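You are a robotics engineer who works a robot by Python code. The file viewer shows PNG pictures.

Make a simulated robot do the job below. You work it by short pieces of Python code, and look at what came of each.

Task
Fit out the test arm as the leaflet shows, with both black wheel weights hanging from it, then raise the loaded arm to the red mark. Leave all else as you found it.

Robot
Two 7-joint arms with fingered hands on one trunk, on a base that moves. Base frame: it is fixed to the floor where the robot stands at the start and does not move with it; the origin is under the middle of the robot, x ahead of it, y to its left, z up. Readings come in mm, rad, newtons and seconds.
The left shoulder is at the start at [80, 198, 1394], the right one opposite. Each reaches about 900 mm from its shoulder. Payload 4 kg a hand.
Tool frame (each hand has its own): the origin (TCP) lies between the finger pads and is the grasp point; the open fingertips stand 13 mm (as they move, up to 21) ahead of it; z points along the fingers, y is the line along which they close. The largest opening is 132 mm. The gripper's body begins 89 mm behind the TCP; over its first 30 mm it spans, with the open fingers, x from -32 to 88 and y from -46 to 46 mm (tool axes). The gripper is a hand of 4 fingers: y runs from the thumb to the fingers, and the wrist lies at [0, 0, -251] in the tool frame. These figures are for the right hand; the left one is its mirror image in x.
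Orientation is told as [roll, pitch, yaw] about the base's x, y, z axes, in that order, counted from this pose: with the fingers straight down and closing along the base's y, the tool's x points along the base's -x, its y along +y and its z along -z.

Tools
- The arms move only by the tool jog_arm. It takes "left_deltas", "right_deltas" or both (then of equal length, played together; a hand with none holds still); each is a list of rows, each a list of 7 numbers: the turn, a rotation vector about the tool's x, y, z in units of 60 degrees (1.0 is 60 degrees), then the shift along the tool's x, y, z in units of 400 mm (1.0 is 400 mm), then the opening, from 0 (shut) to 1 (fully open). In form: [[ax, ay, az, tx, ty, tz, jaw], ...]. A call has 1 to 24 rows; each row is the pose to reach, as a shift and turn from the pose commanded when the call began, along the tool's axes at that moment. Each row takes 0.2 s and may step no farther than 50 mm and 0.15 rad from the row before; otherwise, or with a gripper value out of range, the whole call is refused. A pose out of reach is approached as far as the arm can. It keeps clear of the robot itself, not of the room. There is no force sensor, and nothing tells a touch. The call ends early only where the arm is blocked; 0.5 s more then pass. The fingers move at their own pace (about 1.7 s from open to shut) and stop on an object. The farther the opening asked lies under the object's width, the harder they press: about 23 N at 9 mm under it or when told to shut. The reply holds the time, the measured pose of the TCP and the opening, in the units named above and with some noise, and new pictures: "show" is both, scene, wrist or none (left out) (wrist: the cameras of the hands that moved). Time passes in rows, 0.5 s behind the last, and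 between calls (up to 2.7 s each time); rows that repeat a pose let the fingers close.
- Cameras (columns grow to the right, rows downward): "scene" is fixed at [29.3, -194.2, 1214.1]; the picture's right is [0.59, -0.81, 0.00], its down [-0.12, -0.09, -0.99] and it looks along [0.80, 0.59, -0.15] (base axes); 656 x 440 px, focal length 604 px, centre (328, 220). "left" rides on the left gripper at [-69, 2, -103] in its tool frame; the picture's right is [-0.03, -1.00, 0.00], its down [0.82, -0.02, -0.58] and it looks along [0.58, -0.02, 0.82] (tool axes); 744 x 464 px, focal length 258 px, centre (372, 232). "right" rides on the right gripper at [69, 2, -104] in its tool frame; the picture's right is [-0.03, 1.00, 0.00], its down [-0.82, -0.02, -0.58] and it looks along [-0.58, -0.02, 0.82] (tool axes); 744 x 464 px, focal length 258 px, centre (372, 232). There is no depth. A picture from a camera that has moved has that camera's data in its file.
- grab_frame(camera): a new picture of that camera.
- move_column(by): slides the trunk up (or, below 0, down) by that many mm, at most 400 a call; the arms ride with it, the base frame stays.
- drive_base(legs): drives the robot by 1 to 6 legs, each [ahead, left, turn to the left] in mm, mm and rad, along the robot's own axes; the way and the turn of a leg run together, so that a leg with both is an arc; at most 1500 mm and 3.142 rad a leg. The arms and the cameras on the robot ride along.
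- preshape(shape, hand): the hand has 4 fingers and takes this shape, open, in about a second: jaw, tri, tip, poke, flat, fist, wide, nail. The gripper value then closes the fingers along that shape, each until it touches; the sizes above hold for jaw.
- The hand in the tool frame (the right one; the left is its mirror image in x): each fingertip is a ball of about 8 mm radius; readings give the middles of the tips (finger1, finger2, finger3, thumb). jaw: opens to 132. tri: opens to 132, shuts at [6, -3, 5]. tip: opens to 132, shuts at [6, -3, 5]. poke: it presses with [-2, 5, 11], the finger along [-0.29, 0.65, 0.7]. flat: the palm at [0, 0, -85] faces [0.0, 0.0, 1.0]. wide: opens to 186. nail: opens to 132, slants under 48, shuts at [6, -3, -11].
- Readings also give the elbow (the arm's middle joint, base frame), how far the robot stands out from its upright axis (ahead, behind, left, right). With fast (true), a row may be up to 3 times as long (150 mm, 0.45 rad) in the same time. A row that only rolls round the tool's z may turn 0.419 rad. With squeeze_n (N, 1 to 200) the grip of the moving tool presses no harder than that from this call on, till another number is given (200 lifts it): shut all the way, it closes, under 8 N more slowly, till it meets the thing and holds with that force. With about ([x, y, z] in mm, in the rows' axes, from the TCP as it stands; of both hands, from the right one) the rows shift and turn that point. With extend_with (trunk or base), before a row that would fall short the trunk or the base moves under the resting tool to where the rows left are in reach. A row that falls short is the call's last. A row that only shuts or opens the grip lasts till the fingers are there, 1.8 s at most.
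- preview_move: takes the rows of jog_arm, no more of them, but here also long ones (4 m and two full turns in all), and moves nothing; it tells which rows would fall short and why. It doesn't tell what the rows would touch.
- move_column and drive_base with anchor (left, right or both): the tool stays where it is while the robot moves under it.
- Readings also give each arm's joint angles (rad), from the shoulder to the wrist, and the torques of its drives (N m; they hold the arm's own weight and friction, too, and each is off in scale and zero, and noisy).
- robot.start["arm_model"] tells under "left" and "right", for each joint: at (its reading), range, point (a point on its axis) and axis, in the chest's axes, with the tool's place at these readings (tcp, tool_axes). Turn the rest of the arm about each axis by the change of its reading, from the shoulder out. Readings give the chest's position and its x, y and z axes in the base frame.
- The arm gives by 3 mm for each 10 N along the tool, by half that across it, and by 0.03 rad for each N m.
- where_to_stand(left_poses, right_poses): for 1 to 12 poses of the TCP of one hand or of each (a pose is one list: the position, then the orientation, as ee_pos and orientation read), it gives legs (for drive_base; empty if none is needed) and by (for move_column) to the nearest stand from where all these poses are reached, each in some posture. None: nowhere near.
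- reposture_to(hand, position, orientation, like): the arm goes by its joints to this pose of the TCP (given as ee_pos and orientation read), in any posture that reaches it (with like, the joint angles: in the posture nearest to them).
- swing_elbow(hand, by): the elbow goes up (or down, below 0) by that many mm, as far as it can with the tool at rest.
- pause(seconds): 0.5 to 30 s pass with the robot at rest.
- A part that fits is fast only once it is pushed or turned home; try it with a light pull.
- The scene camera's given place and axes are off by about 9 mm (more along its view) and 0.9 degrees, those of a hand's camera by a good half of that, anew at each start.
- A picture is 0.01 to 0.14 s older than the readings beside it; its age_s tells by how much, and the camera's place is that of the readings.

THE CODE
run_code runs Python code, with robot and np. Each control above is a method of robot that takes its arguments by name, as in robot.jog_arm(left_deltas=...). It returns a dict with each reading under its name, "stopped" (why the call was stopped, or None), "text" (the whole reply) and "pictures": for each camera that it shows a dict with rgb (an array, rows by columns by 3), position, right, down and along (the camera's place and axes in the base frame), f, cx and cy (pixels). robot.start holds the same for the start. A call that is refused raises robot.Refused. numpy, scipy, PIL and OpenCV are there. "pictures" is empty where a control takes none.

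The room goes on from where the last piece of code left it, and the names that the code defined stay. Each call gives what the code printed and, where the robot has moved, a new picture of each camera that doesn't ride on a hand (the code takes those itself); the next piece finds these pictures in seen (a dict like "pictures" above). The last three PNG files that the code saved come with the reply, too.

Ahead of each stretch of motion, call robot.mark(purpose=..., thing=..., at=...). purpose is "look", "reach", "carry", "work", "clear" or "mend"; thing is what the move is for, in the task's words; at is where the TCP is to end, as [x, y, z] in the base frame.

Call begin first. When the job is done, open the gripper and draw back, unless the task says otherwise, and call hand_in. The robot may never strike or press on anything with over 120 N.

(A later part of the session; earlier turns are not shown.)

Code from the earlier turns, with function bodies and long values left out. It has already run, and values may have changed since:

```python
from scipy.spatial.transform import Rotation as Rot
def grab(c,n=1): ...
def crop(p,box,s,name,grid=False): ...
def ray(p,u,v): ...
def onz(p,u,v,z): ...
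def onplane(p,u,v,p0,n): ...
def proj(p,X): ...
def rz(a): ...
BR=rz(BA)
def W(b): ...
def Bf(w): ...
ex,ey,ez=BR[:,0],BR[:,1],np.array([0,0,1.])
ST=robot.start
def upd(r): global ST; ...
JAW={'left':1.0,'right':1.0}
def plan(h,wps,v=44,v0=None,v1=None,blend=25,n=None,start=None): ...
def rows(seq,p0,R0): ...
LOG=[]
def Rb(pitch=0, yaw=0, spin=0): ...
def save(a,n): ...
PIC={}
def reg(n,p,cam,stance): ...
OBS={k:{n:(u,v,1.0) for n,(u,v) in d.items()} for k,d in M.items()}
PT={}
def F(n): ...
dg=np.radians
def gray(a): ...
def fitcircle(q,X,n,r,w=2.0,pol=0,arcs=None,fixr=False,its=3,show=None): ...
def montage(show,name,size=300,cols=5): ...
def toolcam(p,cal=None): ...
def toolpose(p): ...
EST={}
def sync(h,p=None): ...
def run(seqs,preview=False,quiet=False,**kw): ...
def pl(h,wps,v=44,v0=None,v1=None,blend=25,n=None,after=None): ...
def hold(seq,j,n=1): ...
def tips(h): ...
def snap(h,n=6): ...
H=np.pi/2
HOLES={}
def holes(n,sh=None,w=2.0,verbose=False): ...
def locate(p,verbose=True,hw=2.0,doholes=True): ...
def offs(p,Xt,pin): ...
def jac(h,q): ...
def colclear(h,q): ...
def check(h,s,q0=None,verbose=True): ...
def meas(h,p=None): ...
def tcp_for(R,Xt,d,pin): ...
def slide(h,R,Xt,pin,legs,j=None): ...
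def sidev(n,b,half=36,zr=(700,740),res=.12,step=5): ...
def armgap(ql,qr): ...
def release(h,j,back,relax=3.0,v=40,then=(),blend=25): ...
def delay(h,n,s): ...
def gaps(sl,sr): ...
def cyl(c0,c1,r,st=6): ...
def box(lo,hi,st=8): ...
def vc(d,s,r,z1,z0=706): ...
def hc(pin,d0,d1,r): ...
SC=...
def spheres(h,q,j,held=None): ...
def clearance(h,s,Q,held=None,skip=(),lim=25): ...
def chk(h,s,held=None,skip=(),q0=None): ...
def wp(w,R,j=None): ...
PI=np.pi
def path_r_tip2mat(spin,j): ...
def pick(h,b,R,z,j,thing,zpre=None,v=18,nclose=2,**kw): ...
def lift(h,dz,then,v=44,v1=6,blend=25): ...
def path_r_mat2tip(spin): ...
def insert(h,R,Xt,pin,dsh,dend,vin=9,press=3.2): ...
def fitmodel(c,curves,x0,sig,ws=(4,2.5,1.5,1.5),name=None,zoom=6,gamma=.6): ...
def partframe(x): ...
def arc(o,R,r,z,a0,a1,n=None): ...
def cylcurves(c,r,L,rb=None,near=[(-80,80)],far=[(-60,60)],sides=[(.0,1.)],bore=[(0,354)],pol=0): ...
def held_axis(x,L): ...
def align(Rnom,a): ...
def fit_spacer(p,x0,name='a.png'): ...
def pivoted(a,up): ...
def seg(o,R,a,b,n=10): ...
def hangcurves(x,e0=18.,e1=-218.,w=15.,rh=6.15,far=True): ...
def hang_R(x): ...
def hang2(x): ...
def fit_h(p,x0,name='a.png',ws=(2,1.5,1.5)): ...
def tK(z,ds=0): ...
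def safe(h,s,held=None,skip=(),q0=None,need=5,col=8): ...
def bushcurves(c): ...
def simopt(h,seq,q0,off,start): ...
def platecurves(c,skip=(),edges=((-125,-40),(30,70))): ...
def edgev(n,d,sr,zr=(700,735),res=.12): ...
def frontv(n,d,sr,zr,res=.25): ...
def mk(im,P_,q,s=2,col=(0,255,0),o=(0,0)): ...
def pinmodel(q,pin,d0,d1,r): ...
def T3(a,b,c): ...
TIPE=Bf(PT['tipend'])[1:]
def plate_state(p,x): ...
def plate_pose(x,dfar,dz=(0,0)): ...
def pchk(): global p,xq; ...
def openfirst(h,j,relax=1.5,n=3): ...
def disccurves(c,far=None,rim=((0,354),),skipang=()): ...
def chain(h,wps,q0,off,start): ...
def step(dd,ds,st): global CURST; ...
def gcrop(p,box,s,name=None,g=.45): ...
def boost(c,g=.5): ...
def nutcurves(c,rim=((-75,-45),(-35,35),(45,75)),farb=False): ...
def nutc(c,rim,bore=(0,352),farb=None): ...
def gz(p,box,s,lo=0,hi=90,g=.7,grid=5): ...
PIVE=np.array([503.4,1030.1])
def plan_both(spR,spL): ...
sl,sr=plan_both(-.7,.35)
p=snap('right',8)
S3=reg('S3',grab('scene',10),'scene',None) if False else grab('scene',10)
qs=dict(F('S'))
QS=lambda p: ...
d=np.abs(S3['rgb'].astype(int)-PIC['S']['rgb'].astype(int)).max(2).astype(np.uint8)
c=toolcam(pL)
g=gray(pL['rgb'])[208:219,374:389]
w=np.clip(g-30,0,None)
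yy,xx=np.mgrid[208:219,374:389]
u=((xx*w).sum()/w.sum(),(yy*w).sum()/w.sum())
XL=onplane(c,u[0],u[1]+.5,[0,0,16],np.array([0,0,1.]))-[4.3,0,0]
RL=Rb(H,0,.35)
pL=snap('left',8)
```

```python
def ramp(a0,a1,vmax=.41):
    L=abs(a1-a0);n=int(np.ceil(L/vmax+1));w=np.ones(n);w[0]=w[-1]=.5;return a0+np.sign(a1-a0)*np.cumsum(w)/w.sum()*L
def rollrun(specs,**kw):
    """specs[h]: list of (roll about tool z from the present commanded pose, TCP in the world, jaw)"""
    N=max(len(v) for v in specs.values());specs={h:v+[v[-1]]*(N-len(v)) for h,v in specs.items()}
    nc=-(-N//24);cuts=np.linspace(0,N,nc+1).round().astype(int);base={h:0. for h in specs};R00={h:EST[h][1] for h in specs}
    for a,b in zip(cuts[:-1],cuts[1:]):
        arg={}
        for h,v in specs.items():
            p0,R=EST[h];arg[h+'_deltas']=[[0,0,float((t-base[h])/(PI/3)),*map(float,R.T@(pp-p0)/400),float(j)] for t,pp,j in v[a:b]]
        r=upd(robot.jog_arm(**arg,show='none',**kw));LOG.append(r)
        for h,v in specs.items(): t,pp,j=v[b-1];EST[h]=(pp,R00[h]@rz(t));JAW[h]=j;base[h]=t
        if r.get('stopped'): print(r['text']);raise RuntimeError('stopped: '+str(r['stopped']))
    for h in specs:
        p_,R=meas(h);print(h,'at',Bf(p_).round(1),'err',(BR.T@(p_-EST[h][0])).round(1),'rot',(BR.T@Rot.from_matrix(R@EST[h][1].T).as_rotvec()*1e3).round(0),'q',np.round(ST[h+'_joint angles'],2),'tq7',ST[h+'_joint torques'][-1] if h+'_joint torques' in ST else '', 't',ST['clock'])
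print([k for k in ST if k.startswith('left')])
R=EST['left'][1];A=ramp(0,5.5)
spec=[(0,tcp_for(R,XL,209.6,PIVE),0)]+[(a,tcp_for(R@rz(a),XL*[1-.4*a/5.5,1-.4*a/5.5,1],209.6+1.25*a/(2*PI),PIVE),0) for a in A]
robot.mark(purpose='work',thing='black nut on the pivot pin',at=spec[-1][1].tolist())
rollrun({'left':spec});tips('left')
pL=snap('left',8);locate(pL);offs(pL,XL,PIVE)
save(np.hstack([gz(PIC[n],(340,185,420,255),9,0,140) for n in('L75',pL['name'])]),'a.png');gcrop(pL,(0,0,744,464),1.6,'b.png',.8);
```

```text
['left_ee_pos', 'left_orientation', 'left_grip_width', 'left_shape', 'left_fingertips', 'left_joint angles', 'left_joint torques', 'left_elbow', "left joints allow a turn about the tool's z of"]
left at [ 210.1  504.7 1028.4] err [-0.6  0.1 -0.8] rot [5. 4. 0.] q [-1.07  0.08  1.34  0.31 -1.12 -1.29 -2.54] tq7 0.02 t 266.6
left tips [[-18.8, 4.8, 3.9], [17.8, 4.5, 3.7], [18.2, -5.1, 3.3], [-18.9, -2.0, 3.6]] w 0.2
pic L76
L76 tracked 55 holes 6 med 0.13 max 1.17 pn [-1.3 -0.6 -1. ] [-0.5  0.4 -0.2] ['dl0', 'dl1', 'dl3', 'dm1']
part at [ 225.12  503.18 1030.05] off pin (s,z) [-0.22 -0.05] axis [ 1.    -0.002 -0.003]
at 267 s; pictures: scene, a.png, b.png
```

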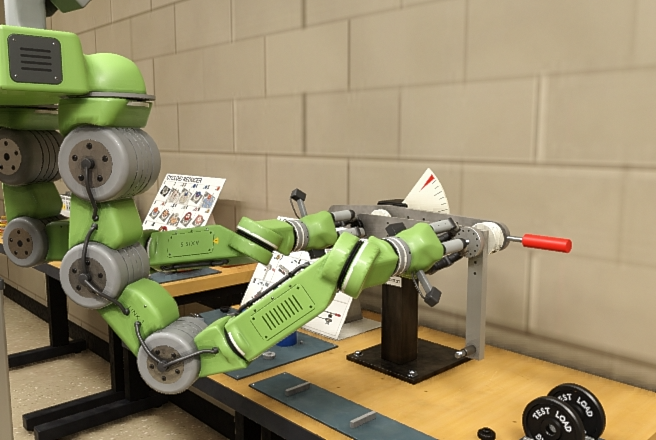

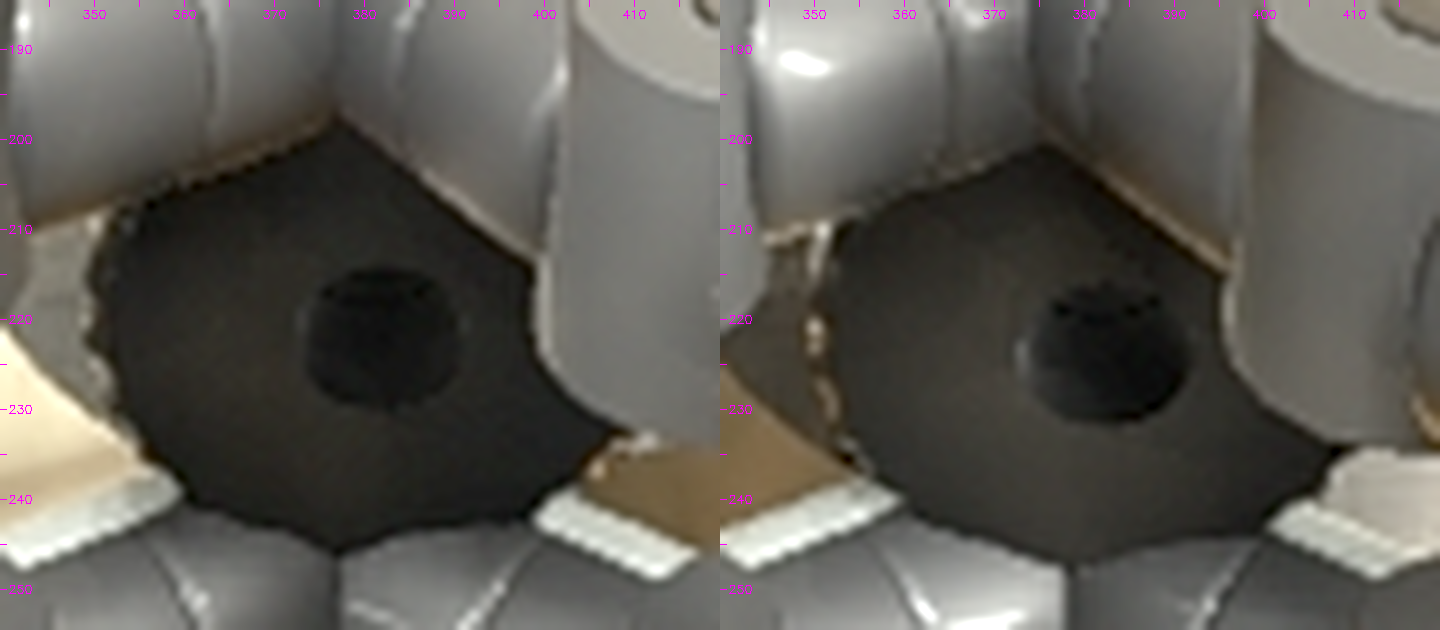

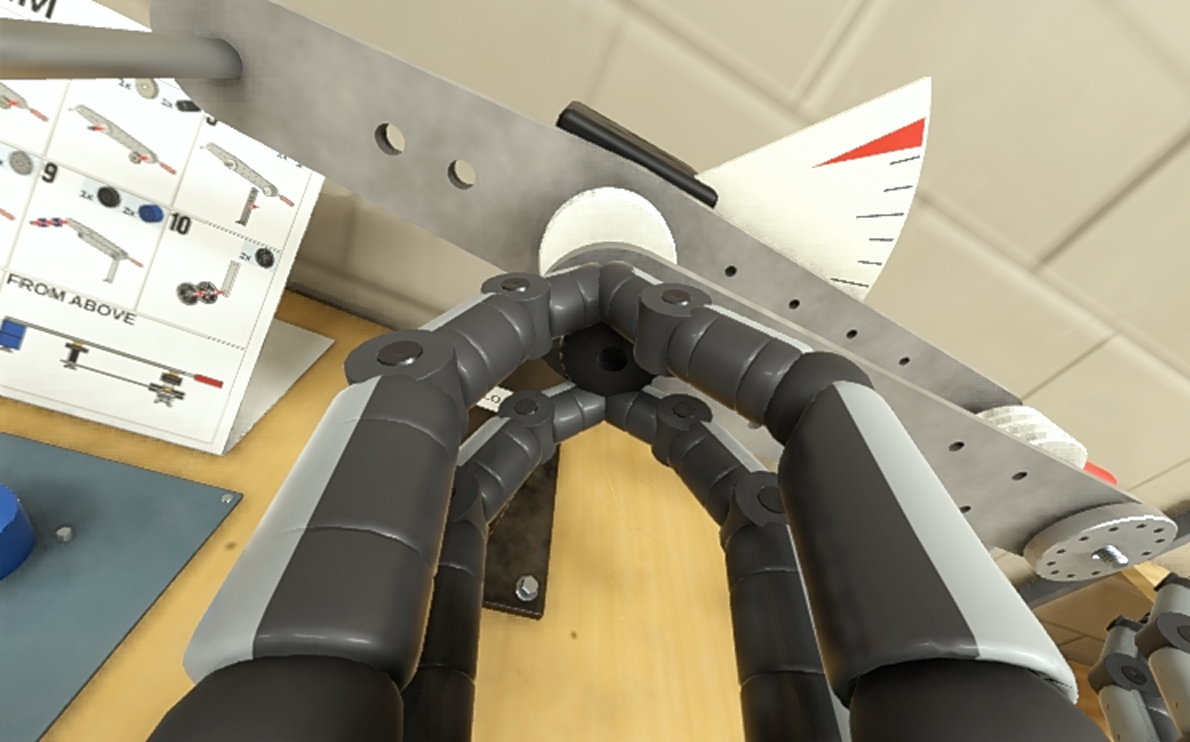

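```python
def nutd(p,pin,d0,show=None):
    q=boost(F(p['name']));s_=[]
    Y,rr,e=fitcircle(q,W([d0,*pin]),ex,4.3,w=2.5,pol=0,show=s_,its=4)
    u=proj(q,Y);r=ray(q,*u);A=np.c_[r,-ex];t=np.linalg.lstsq(A,W([0,*pin])-q['position'],rcond=None)[0]
    X=Bf(q['position']+r*t[0]);print(p['name'],'nut face d %.2f'%t[1],'miss',(X[1:]-pin).round(2),'r %.2f e %.2f'%(rr*t[0]/np.linalg.norm(Y-q['position']),e),'TCP',Bf(toolpose(p)[0]).round(2))
    if show is not None: show+=s_
    return t[1]
sh=[]
nutd(PIC['L75'],PIVE,207.5,sh);nutd(pL,PIVE,208.5,sh);montage(sh,'a.png')
print(ST["left joints allow a turn about the tool's z of"],ST['left_joint torques'])
```

```text
L75 nut face d 207.19 miss [0.01 0.  ] r 4.28 e 0.09 TCP [ 206.91  505.53 1029.68]
L76 nut face d 208.44 miss [ 0.02 -0.01] r 4.14 e 0.10 TCP [ 209.12  505.08 1028.63]
[0.524, -5.76] [1.28, 20.92, 19.18, 11.13, -2.06, 0.19, 0.02]
at 267 s; pictures: a.png
```

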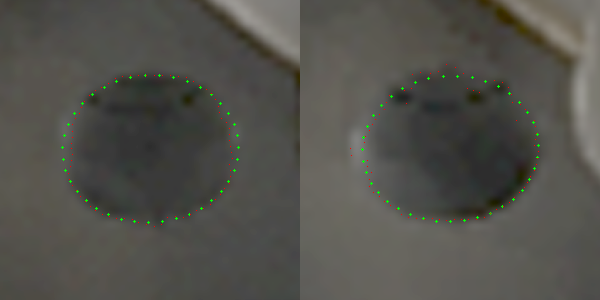

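```python
p0,R=EST['left']
run({'left':[(p0-ex*2,R,0),(p0-ex*4.2,R,0)]});tips('left')
pL=snap('left',8);locate(pL);sh=[];nutd(pL,PIVE,208,sh)
save(np.hstack([gz(PIC[n],(340,185,420,255),9,0,140) for n in('L76',pL['name'])]),'a.png')
```

```text
left at [ 209.4  504.8 1028.4] err [ 2.9  0.3 -0.8] rot [3. 6. 1.] grip 0.2 q [-1.07  0.07  1.35  0.32 -1.12 -1.3  -2.54] t 267.1
left tips [[-18.1, 4.0, 5.1], [17.8, 4.5, 3.7], [18.2, -5.1, 3.3], [-18.9, -2.0, 3.6]] w 0.2
pic L77
L77 tracked 55 holes 6 med 0.09 max 0.92 pn [ 0.   0.1 -0.8] [-0.4  0.4 -0.1] ['dl0', 'dl1', 'dl3']
L77 nut face d 208.06 miss [ 0.06 -0.04] r 4.02 e 0.10 TCP [ 208.52  505.22 1028.65]
at 267 s; pictures: scene, a.png
```

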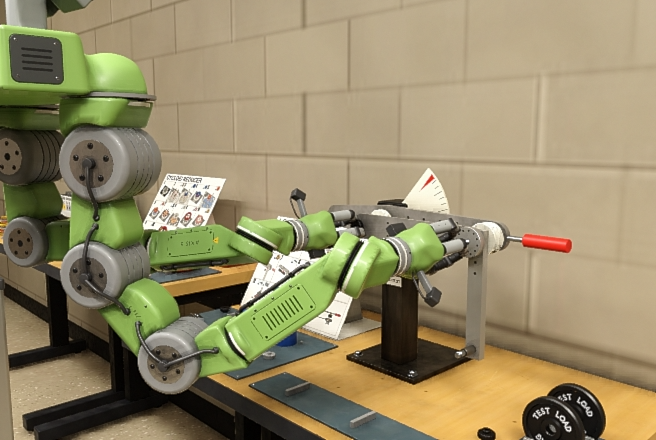

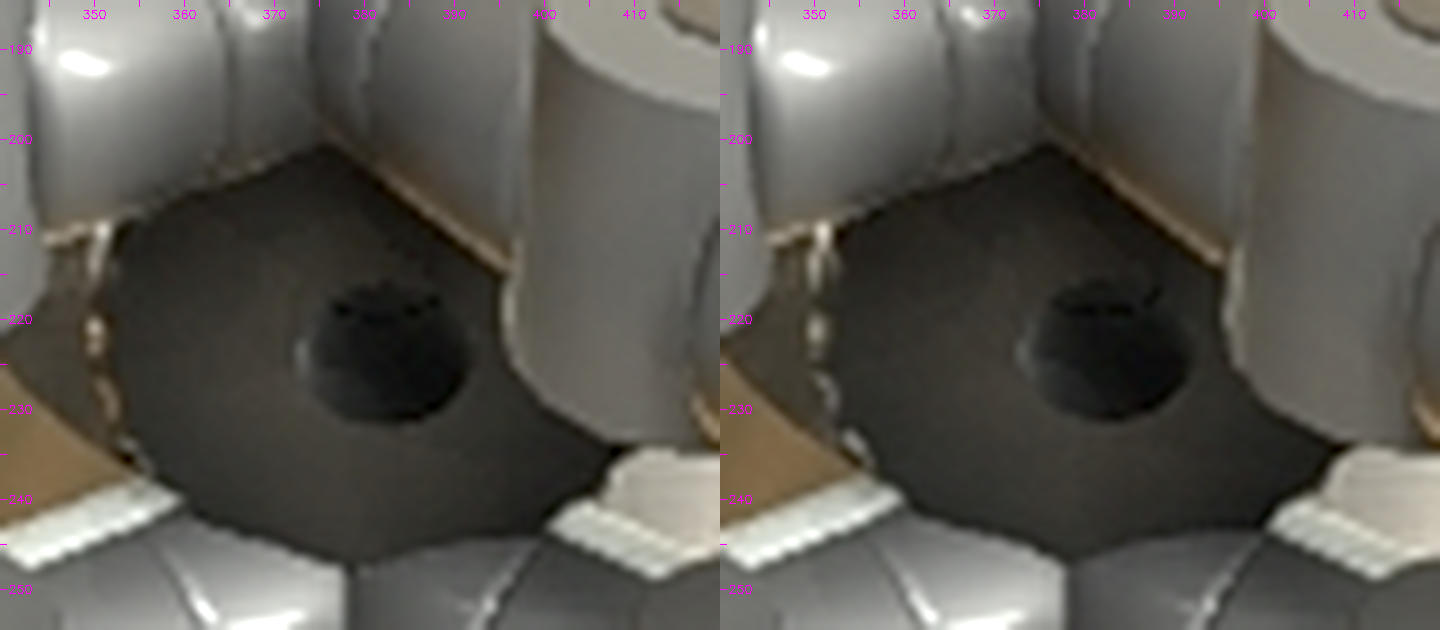

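```python
_rows0=rows if '_rows0' not in globals() else _rows0
def rows(seq,p0,R0_):
    out=_rows0(seq,p0,R0_);prev=np.zeros(3)
    for r in out:
        v=np.array(r[:3])*PI/3;n=np.linalg.norm(v)
        if n>1e-9:
            cands=[v*(1+k*2*PI/n) for k in(-1,0,1)];v=min(cands,key=lambda c_:np.linalg.norm(c_-prev))
        prev=v;r[:3]=[float(x) for x in v/(PI/3)]
    return out
def cycle(h,pin,dface,back=5.6,fwd=5.6,jo=.22,jc=0,X=(0,0,0),zoff=-.3,start=None,adv=1.25,close=2):
    """open, wind back, shut, turn clockwise; dface = the nut's outer face now"""
    p0,R=start or EST[h];X=np.array(X,float);s=[]
    P=lambda a,d:(tcp_for(R@rz(a),X,d,pin),R@rz(a))
    d=dface-zoff
    s+=[(p0+ex*(d-Bf(p0)[0]),R,jo)]*2
    A=ramp(0,-back);s+=[(*P(a,d),jo if i<len(A)-1 else jo*.7) for i,a in enumerate(A)]
    s+=[(*P(-back,d),jc)]*close
    s+=[(*P(a,d+.3+adv*(a+back)/(2*PI)),jc) for a in ramp(-back,fwd-back)]
    return s
SC['wmat']=box((171,11,700),(327,125,705));print(SC['weights'].min(0),SC['weights'].max(0))
def pinch_tcp(b,R,x=-18): return W(b)-R@[x,0,4.7]
RF1=Rb(dg(63),dg(-15),PI);nb=np.array([199.,178,709])
sr=pl('right',[(W([150,238,1020]),Rb(dg(86),0,-.3),.1),(W([140,215,930]),Rb(dg(75),dg(-8),1.3),.3),(W([140,200,810]),Rb(dg(65),dg(-14),2.7),.4),(pinch_tcp(nb,RF1)-RF1[:,2]*38+[0,0,6],RF1,.4)],v=44,v0=10,v1=7)
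Q=chk('right',sr);print([round(colclear('right',q)) for q in Q])
s2=plan('right',[(pinch_tcp(nb,RF1),RF1,.36)],start=sr[-1][:2]);chk('right',s2,q0=Q[-1,:7]);
sl=cycle('left',PIVE,208.3,back=5.55,fwd=5.7);print(len(sl),len(sr));gaps(sl,sr)
```

```text
[205.     16.014 710.032] [302.    119.986 813.968]
right check: column 18.0 end q [ 0.9  -0.34  1.01  0.89  1.12 -0.91  0.76] margins [0.84 0.65 0.57 0.86 1.28 1.45 0.28] miss 0.0 min|q6| 0.91
  near: {'tipPin': (19, 'finger', 0), 'discOn': (22, 'finger', 0), 'bench': (18, 'finger', 32)} of 33
[74, 70, 65, 61, 57, 53, 50, 46, 43, 41, 38, 36, 34, 33, 32, 31, 30, 28, 26, 24, 22, 21, 19, 18, 18, 18, 18, 18, 21, 26, 32, 36, 38]
right check: column 47.0 end q [ 0.85 -0.18  0.89  0.77  1.12 -0.81  0.69] margins [0.99 0.86 0.68 0.74 1.74 1.99 2.26] miss 0.0 min|q6| 0.81
  near: {'bench': (-5, 'finger', 2), 'weights': (15, 'finger', 2), 'wmat': (11, 'finger', 2)} of 3
34 33
left check: column 103.0 end q [-1.07  0.09  1.34  0.3  -1.13 -1.29 -2.68] margins [0.8  1.23 0.32 0.26 1.73 1.52 0.28] miss 0.0 min|q6| 1.29
right check: column 18.0 end q [ 0.9  -0.34  1.01  0.89  1.12 -0.91  0.76] margins [0.84 0.65 0.57 0.86 1.28 1.45 0.28] miss 0.0 min|q6| 0.91
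gaps [192, 192, 191, 190, 190, 190, 190, 190, 190, 190, 190, 190, 190, 190, 190, 190, 190, 190, 190, 190, 191, 191, 191, 191, 192, 192, 192, 192, 193, 193, 193, 193, 194, 194]
at 267 s; pictures: none, as the robot has not moved
```

```python
robot.mark(purpose='work',thing='black nut on the pivot pin (right hand goes for the dropped nut)',at=sl[-1][0].tolist())
run({'left':sl,'right':sr});tips('left');print(ST['left_joint torques'])
pL=snap('left',8);locate(pL);sh=[];dn=nutd(pL,PIVE,209.5,sh)
p=snap('right',8);locate(p,doholes=False)
gcrop(p,(0,0,744,464),1.6,'b.png',.8);gcrop(p,(320,130,440,230),9,'c.png',.5)
save(np.hstack([gz(PIC[n],(340,185,420,255),9,0,140) for n in('L77',pL['name'])]),'a.png')
```

```text
left at [ 212.5  505.  1028.7] err [ 2.5  1.6 -1.4] rot [14. -2.  3.] grip 0.1 q [-1.07  0.09  1.23  0.44 -1.12 -1.29 -2.72] t 275.3
right at [169.6 185.7 751.1] err [-0.5 -0.1  0.7] rot [-4.  3.  4.] grip 51.0 q [ 0.91 -0.31  0.93  0.95  1.13 -0.92  0.75] t 275.3
left tips [[-18.2, 7.3, 5.1], [18.3, 3.0, 3.4], [17.8, -4.8, 2.8], [-19.5, 1.7, -0.1]] w 0.1
[-3.57, 21.72, 20.31, 12.19, -2.03, 1.24, 0.01]
pic L78
L78 tracked 76 holes 9 med 0.08 max 0.98 pn [ 0.4 -0.9 -0.7] [-0.5  1.1 -0.4] ['dl0', 'dl1']
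L78 nut face d 209.65 miss [ 0.13 -0.05] r 4.45 e 0.12 TCP [ 211.33  505.71 1028.63]
pic R79
R79 tracked 3 holes 0 med 0.08 max 0.14 pn [ 0.  -0.5  0. ] [-0.1  0.1  0.4] []
at 275 s; pictures: scene, b.png, c.png, a.png
```

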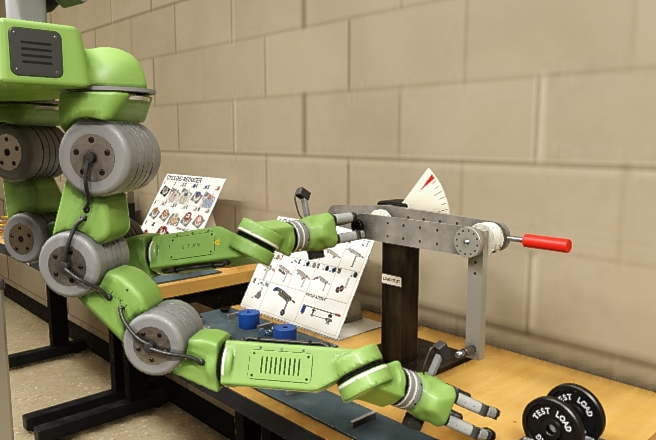

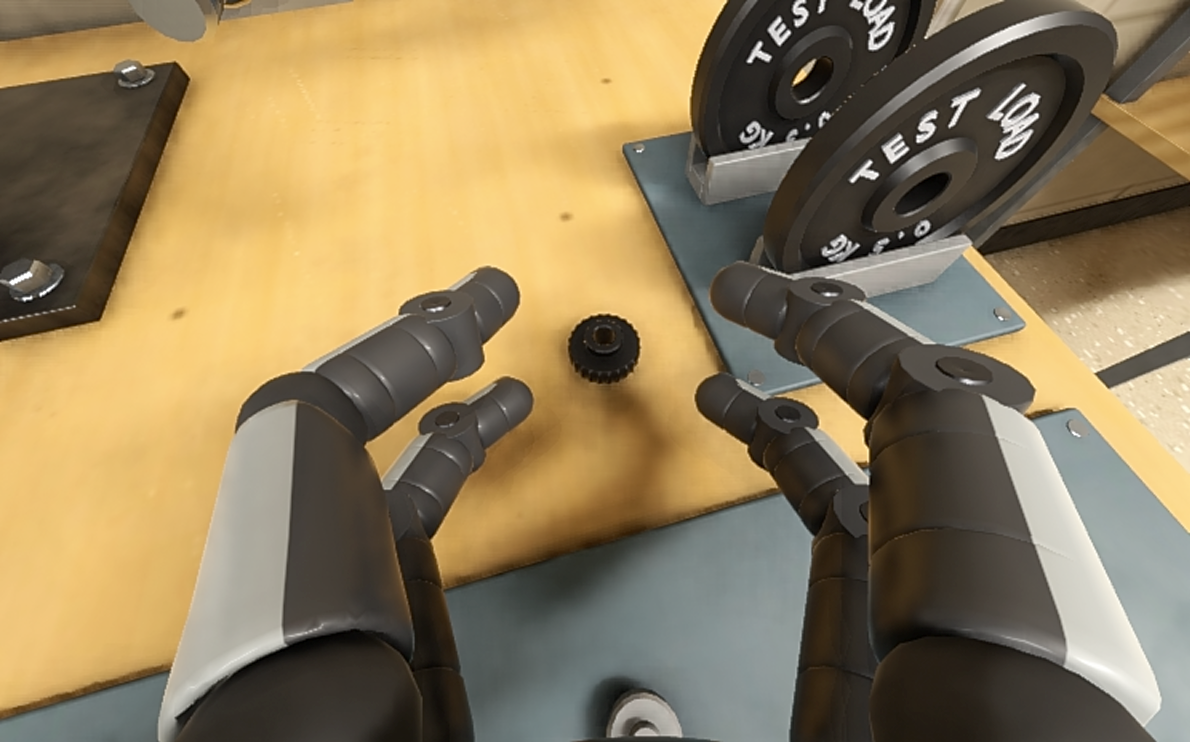

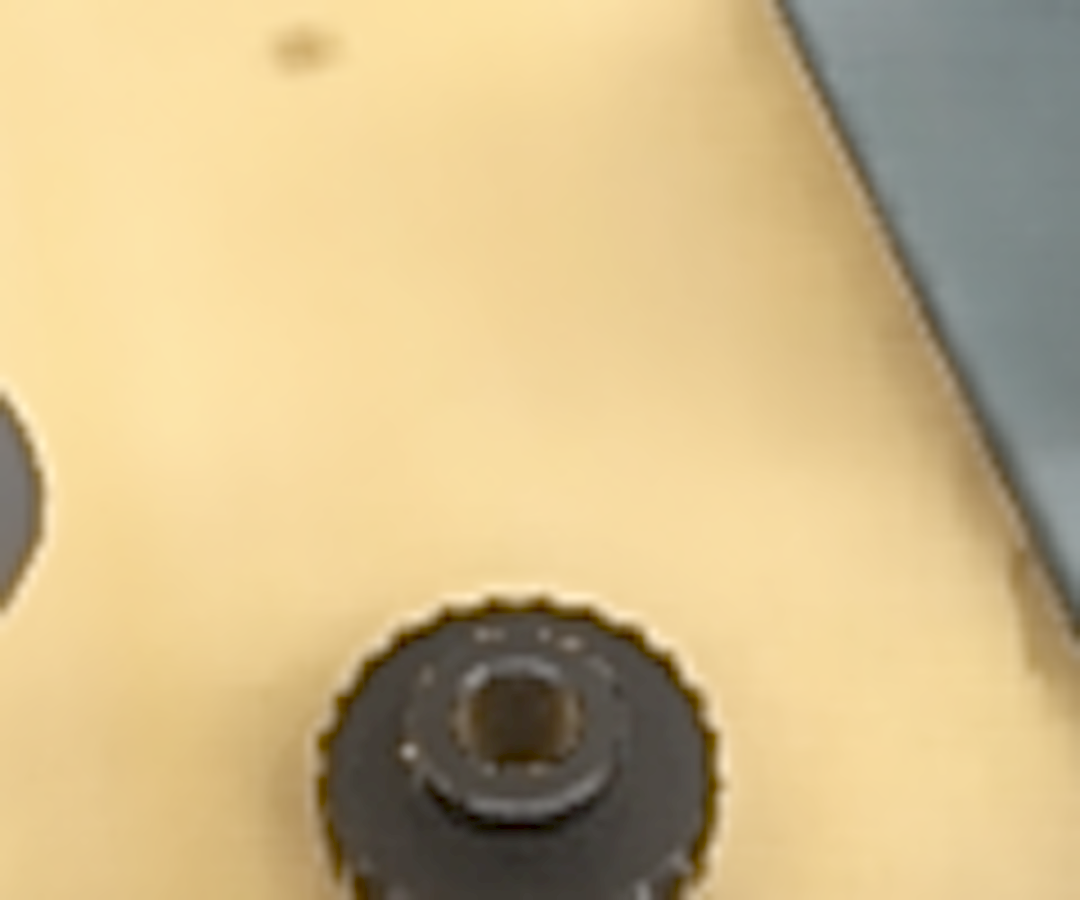

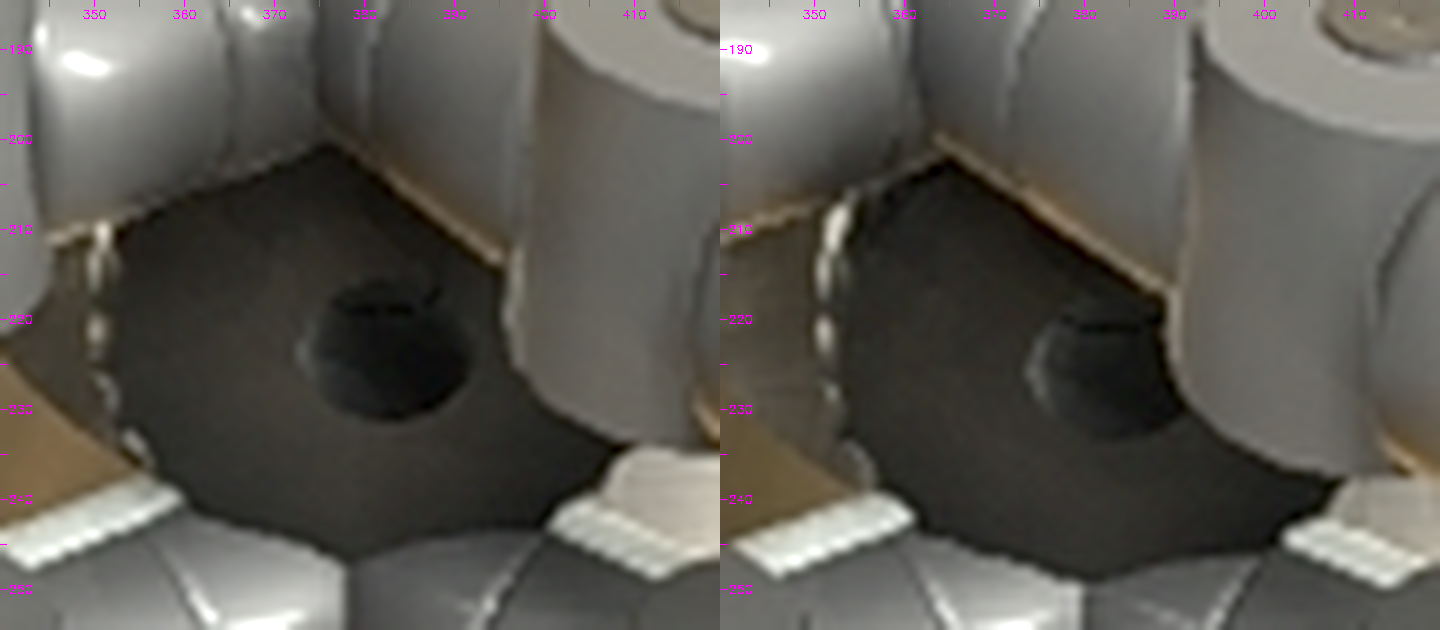

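```python
q=boost(F(p['name']),.55)
def upnut(x):
    o=W([x[0],x[1],x[2]]);v=BR.T@(q['position']-o);a=np.degrees(np.arctan2(v[1],v[0]));R=BR
    return [(arc(o,R,14.7,x[3]-.4,a+100,a+260,60),0),(arc(o,R,14.7,.4,a-65,a+65,50),0),(arc(o,R,x[4],x[5]-.6,a-70,a+70,20),0),(arc(o,R,4.3,x[5]-.6,a,a+350,30),0)]
b0=Bf(onz(q,377.7,209.8,715.3));print(b0)
xu=fitmodel(q,upnut,np.r_[b0[:2],700.4,9.5,9,15],np.array([2,2,.5,1,1,1]),ws=(2.5,2,1.5,1.5),name='a.png',zoom=14,gamma=1)
print([(k,Bf(PT[k]).round(1)) for k in OBS if p['name'] in OBS[k]])
save(sidev('R56',(79.8,126.5),half=20,zr=(700,728),res=.04,step=2),'b.png')
```

```text
[200.924 180.111 715.3  ]
fit [201.809 180.299 700.13    9.057   8.029  14.79 ] sd [0.23  0.084 0.468 0.223 0.13  0.25 ] med 0.25 n 160
[('spA', array([289.1, 177.3, 700.3])), ('spB', array([278.3, 368.8, 700.4])), ('spG', array([408.8, 121.8, 700.8]))]
at 275 s; pictures: a.png, b.png
```

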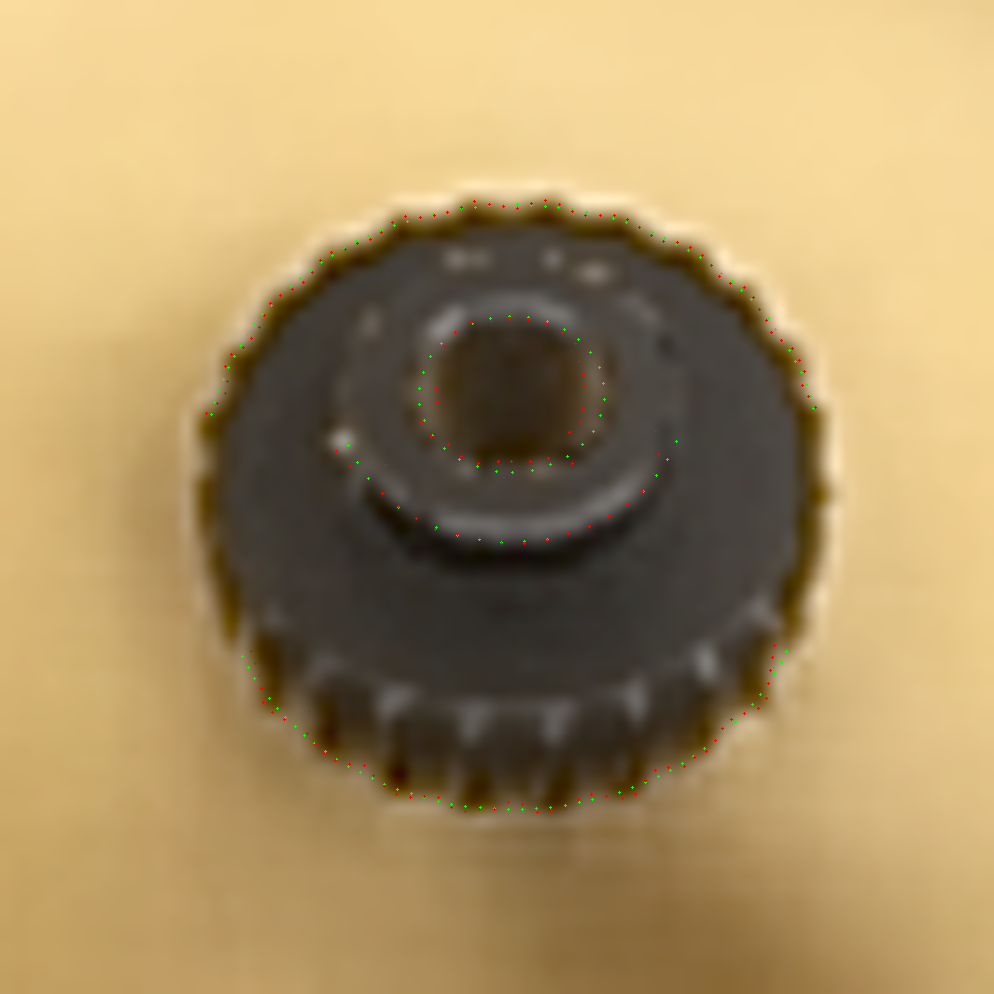

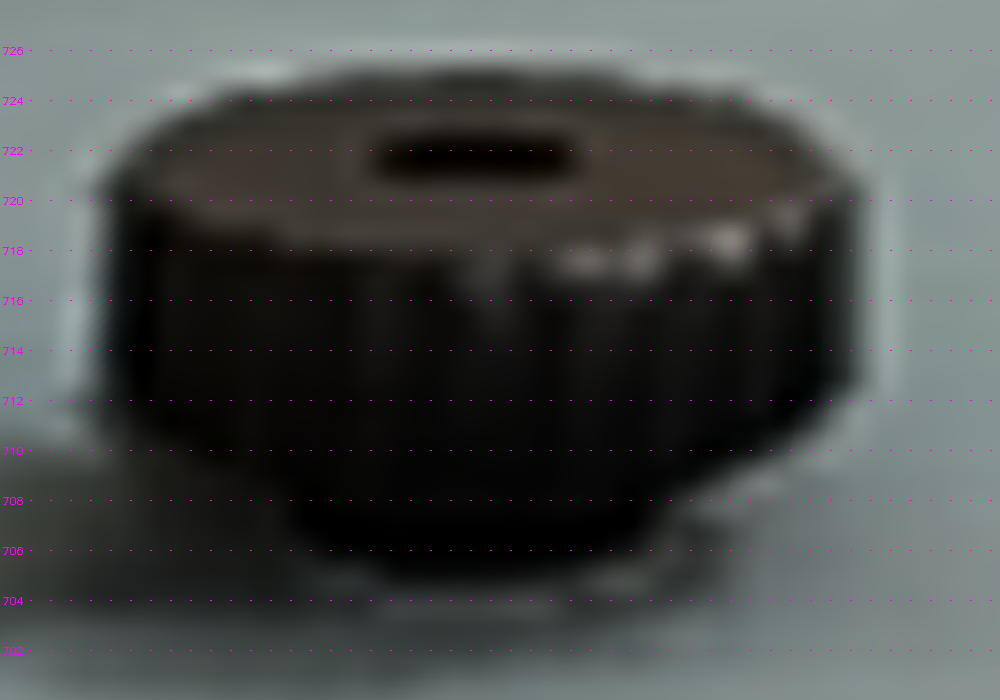

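```python
def windback(h,pin,dtcp,back,jo=.22,hold_=2):
    p0,R=EST[h];s=[(p0+ex*(dtcp-Bf(p0)[0]),R,jo)]*hold_
    return s+[(W([dtcp,*pin]),R@rz(a),jo) for a in ramp(0,-back)]
def stroke(h,pin,dtcp,fwd,jc=.035,close=2,adv=1.25,R=None,vmax=.41):
    R=EST[h][1] if R is None else R
    return [(W([dtcp,*pin]),R,jc)]*close+[(W([dtcp+.2+adv*a/(2*PI),*pin]),R@rz(a),jc) for a in ramp(0,fwd,vmax)]
def square(h):
    """the commanded orientation, squared to the pins"""
    R=EST[h][1];return align(R,np.array([0,0,1.]))
sync('right',p)
nb=np.array([xu[0],xu[1],xu[2]+7.9])
T1=pinch_tcp(nb,RF1)
sr=pl('right',[(T1-RF1[:,2]*14+[0,0,4],RF1,.36),(T1,RF1,.36)],v=9,v1=2.5,blend=6);sr=hold(sr,.36);sr=hold(sr,.16,4)
sl=windback('left',PIVE,209.8,5.7)
print(len(sr),len(sl))
robot.mark(purpose='mend',thing='dropped black nut (left hand winds back at the pivot nut)',at=T1.tolist())
run({'left':sl,'right':sr},squeeze_n=200);tips('right');tips('left')
pL=snap('left',8);locate(pL);sh=[];dn=nutd(pL,PIVE,209.7,sh)
p=snap('right',8);locate(p,doholes=False);t,R=toolpose(p);print('balls',[Bf(t+R@np.array(x)).round(1) for x in ST['right_fingertips']])
gcrop(p,(310,190,450,300),8,'c.png',.5);gcrop(pL,(300,150,460,290),6,'a.png',.6);
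```

```text
sync right [-0.6  0.2  0.7] [-4.1  2.2  2.8]
12 17
left at [ 208.3  503.7 1029.9] err [-1.5  0.3 -0.2] rot [2. 3. 0.] grip 28.9 q [-1.07  0.37  0.4   1.26 -0.96 -1.35  2.72] t 279.2
right at [205.3 177.9 727.9] err [-0.4 -1.4  1.7] rot [ 0. -5.  2.] grip 20.4 q [ 0.85 -0.15  0.81  0.82  1.13 -0.8   0.68] t 279.2
right tips [[17.9, 18.7, 5.2], [-18.3, 20.5, 5.6], [-17.7, -21.6, 6.0], [19.4, -18.5, 6.4]] w 20.4
left tips [[-18.5, 21.8, 4.6], [18.5, 22.8, 4.8], [18.2, -21.5, 4.3], [-18.3, -22.4, 4.6]] w 28.9
pic L80
L80 tracked 26 holes 9 med 0.09 max 0.39 pn [ 0.  -0.8 -0.7] [ 1.1 -0.5 -0.7] []
L80 nut face d 209.24 miss [0.07 0.02] r 4.25 e 0.06 TCP [ 208.88  502.89 1029.71]
pic R81
R81 tracked 3 holes 0 med 0.06 max 0.08 pn [ 0.4 -0.   0.3] [-0.2  0.3  0.2] []
balls [array([213.1, 157. , 741.4]), array([197.3, 159.4, 708.9]), array([208.7, 199.9, 709.3]), array([224.4, 192.5, 742.3])]
at 279 s; pictures: scene, c.png, a.png
```

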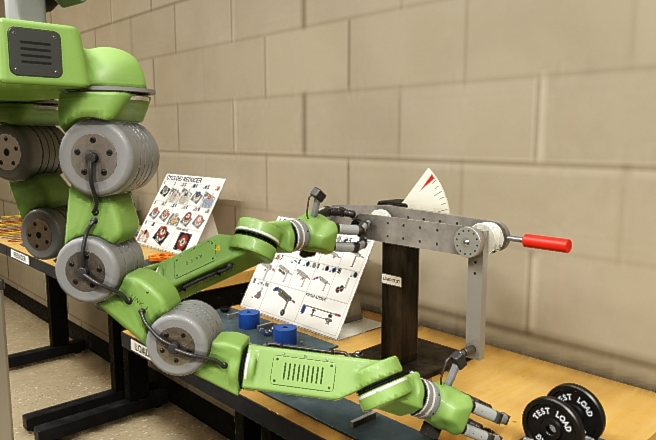

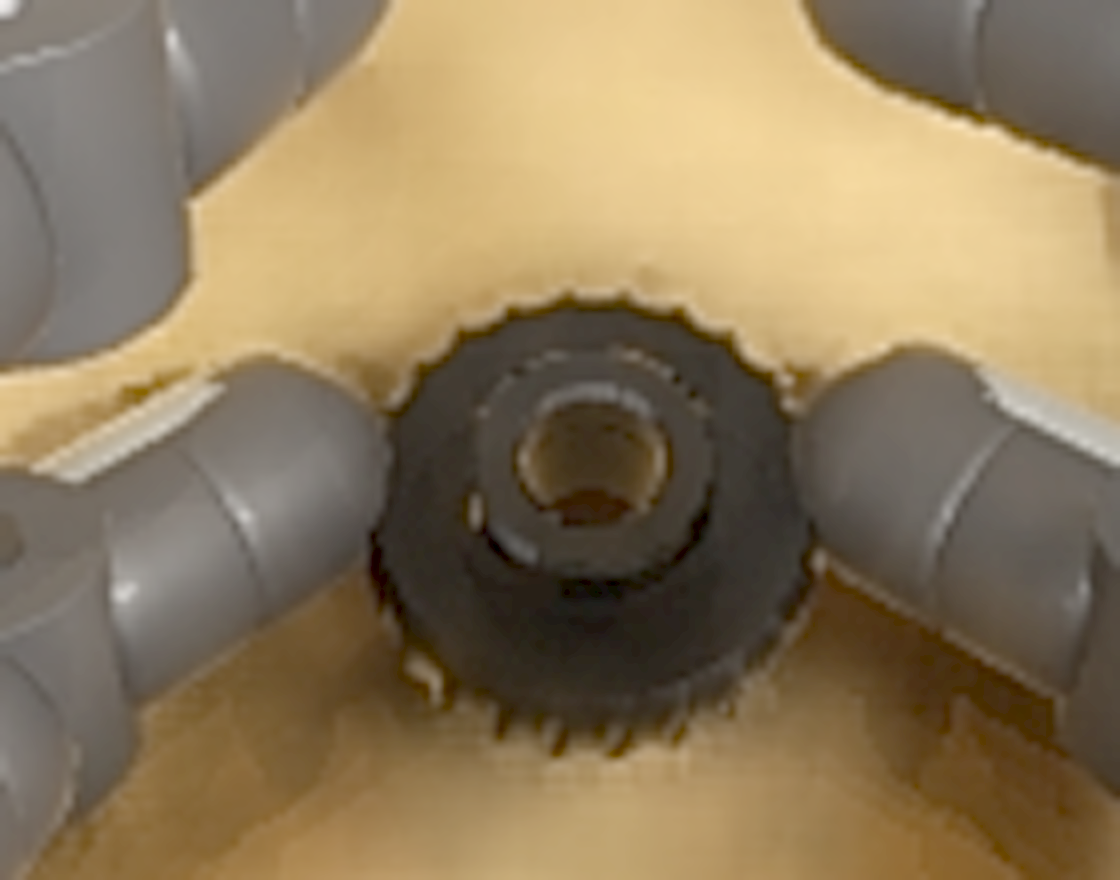

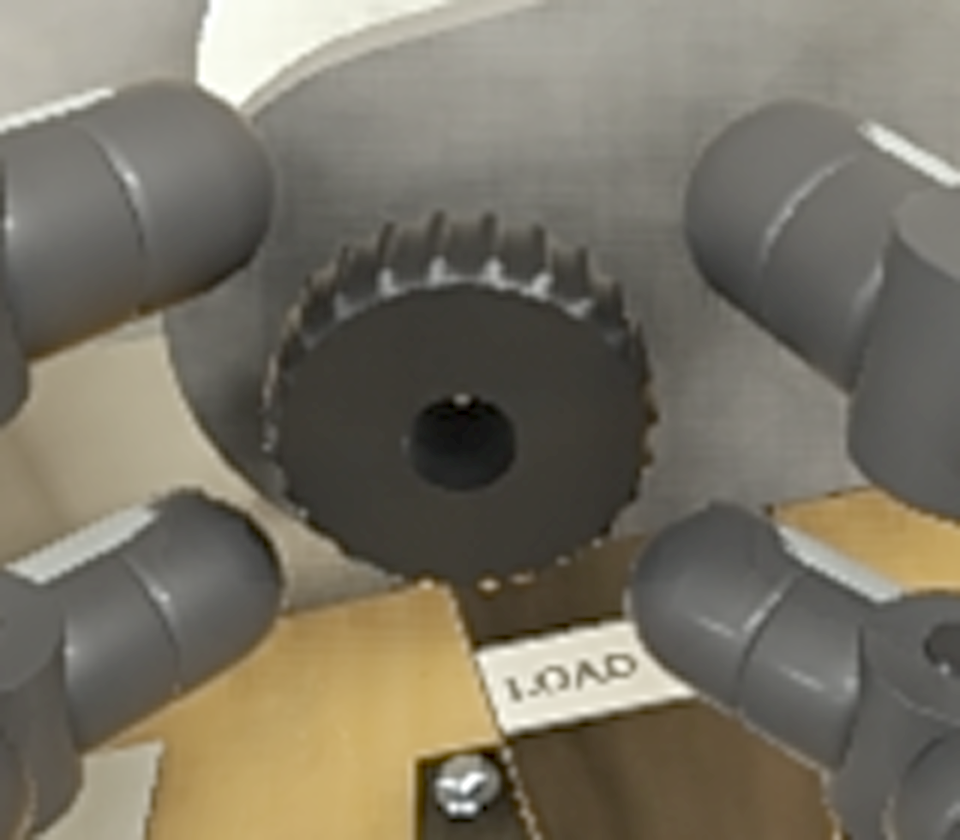

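```python
sync('right',p);sync('left',pL)
RF2=Rb(dg(-8),0,PI);MZ=705.6;E0=np.array([72.,185,MZ])   # edge on which the nut is to be rolled over
def roll_pose(tilt,ph,press=0):
    a=dg(tilt)
    if tilt<=90: b=E0+[-15*np.cos(a)+8.9*np.sin(a),0,15*np.sin(a)+8.9*np.cos(a)]
    else: b=E0+[10-15*np.cos(a)-1.1*np.sin(a),0,15*np.sin(a)-1.1*np.cos(a)]
    R=Rb(dg(ph),0,PI);return pinch_tcp(b-[0,0,press],R),R
p0,R=EST['right']
sr=[(p0+[0,0,.3],R,.15)];sr=pl('right',[(p0+[0,0,14],R,.15)],v=6,v0=3,v1=6,after=sr)
sr=pl('right',[(pinch_tcp([160,183,750],Rb(dg(45),dg(-10),PI)),Rb(dg(45),dg(-10),PI),.15),(pinch_tcp([80,185,748],RF2),RF2,.15),(*roll_pose(71,-8,-7),.15)],v=36,v0=10,v1=5,after=sr,blend=15)
safe('right',sr,held=[(-18,0,5,17)],skip=('bench','wmat'))
sl=stroke('left',PIVE,209.3,5.6,R=square('left'));print(len(sl),len(sr),gaps(sl,sr))
robot.mark(purpose='mend',thing='dropped black nut, to turn it over (left hand turns the pivot nut)',at=sr[-1][0].tolist())
run({'left':sl,'right':sr});tips('right');tips('left');print(ST['left_joint torques'])
pL=snap('left',8);locate(pL);sh=[];dn=nutd(pL,PIVE,210.4,sh)
p=snap('right',8);locate(p,doholes=False);t,R=toolpose(p);print('balls',[Bf(t+R@np.array(x)).round(1) for x in ST['right_fingertips']])
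gcrop(p,(310,190,450,300),8,'c.png',.5);gcrop(pL,(300,150,460,290),6,'a.png',.6);gcrop(p,(0,0,744,464),1.6,'b.png',.8);
```

```text
sync right [ 0.  -0.9  1.6] [ 0.8 -4.6  2.5]
sync left [-0.9 -0.5 -0.4] [ 1.6  2.8 -0.5]
right check: column 62.0 end q [ 0.71  0.42  0.9   0.24  0.59 -2.05  1.53] margins [1.   0.95 0.49 0.2  1.74 0.79 1.45] miss 0.0 min|q6| 0.8
  near: {'weights': (22, 'finger', 3), 'bench': (-13, 'held', 0)} of 19
left check: column 103.0 end q [-1.07  0.11  1.14  0.55 -1.09 -1.29 -2.66] margins [0.8  1.26 0.51 0.51 1.77 1.52 0.28] miss 0.0 min|q6| 1.29
right check: column 62.0 end q [ 0.71  0.42  0.9   0.24  0.59 -2.05  1.53] margins [1.   0.95 0.49 0.2  1.74 0.79 1.45] miss 0.0 min|q6| 0.8
gaps [181, 181, 181, 181, 181, 181, 180, 178, 175, 170, 162, 155, 147, 140, 135, 130, 126, 126, 127]
17 19 126
left at [ 211.5  504.  1030.2] err [0.9 0.6 0.1] rot [ 2. -6. -3.] grip 5.6 q [-1.07  0.1   1.13  0.6  -1.09 -1.3  -2.68] t 283.8
right at [ 94.1 185.2 731.2] err [ 0.1  0.2 -0.7] rot [-0. -1. -1.] grip 19.1 q [ 0.71  0.39  0.9   0.3   0.62 -2.1   1.55] t 283.8
right tips [[17.3, 17.7, 5.4], [-18.3, 20.5, 5.6], [-17.6, -18.9, 4.7], [19.0, -18.1, 5.2]] w 19.1
left tips [[-18.1, 9.5, 4.7], [17.1, 9.2, 4.1], [17.4, -9.8, 4.7], [-18.4, -9.8, 3.9]] w 5.6
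[-0.04, 17.94, 18.06, 10.63, -1.48, -0.15, 0.01]
pic L82
L82 tracked 59 holes 6 med 0.10 max 0.60 pn [ 0.7  0.5 -0.9] [ 0.  -0.2  0. ] []
L82 nut face d 210.56 miss [ 0.32 -0.16] r 4.30 e 0.07 TCP [ 210.75  503.94 1029.98]
pic R83
no landmarks
balls [array([110.9, 168.2, 723. ]), array([ 75.6, 165.4, 727.8]), array([ 76.5, 204.8, 728.5]), array([112.6, 204. , 723. ])]
at 284 s; pictures: scene, c.png, a.png, b.png
```

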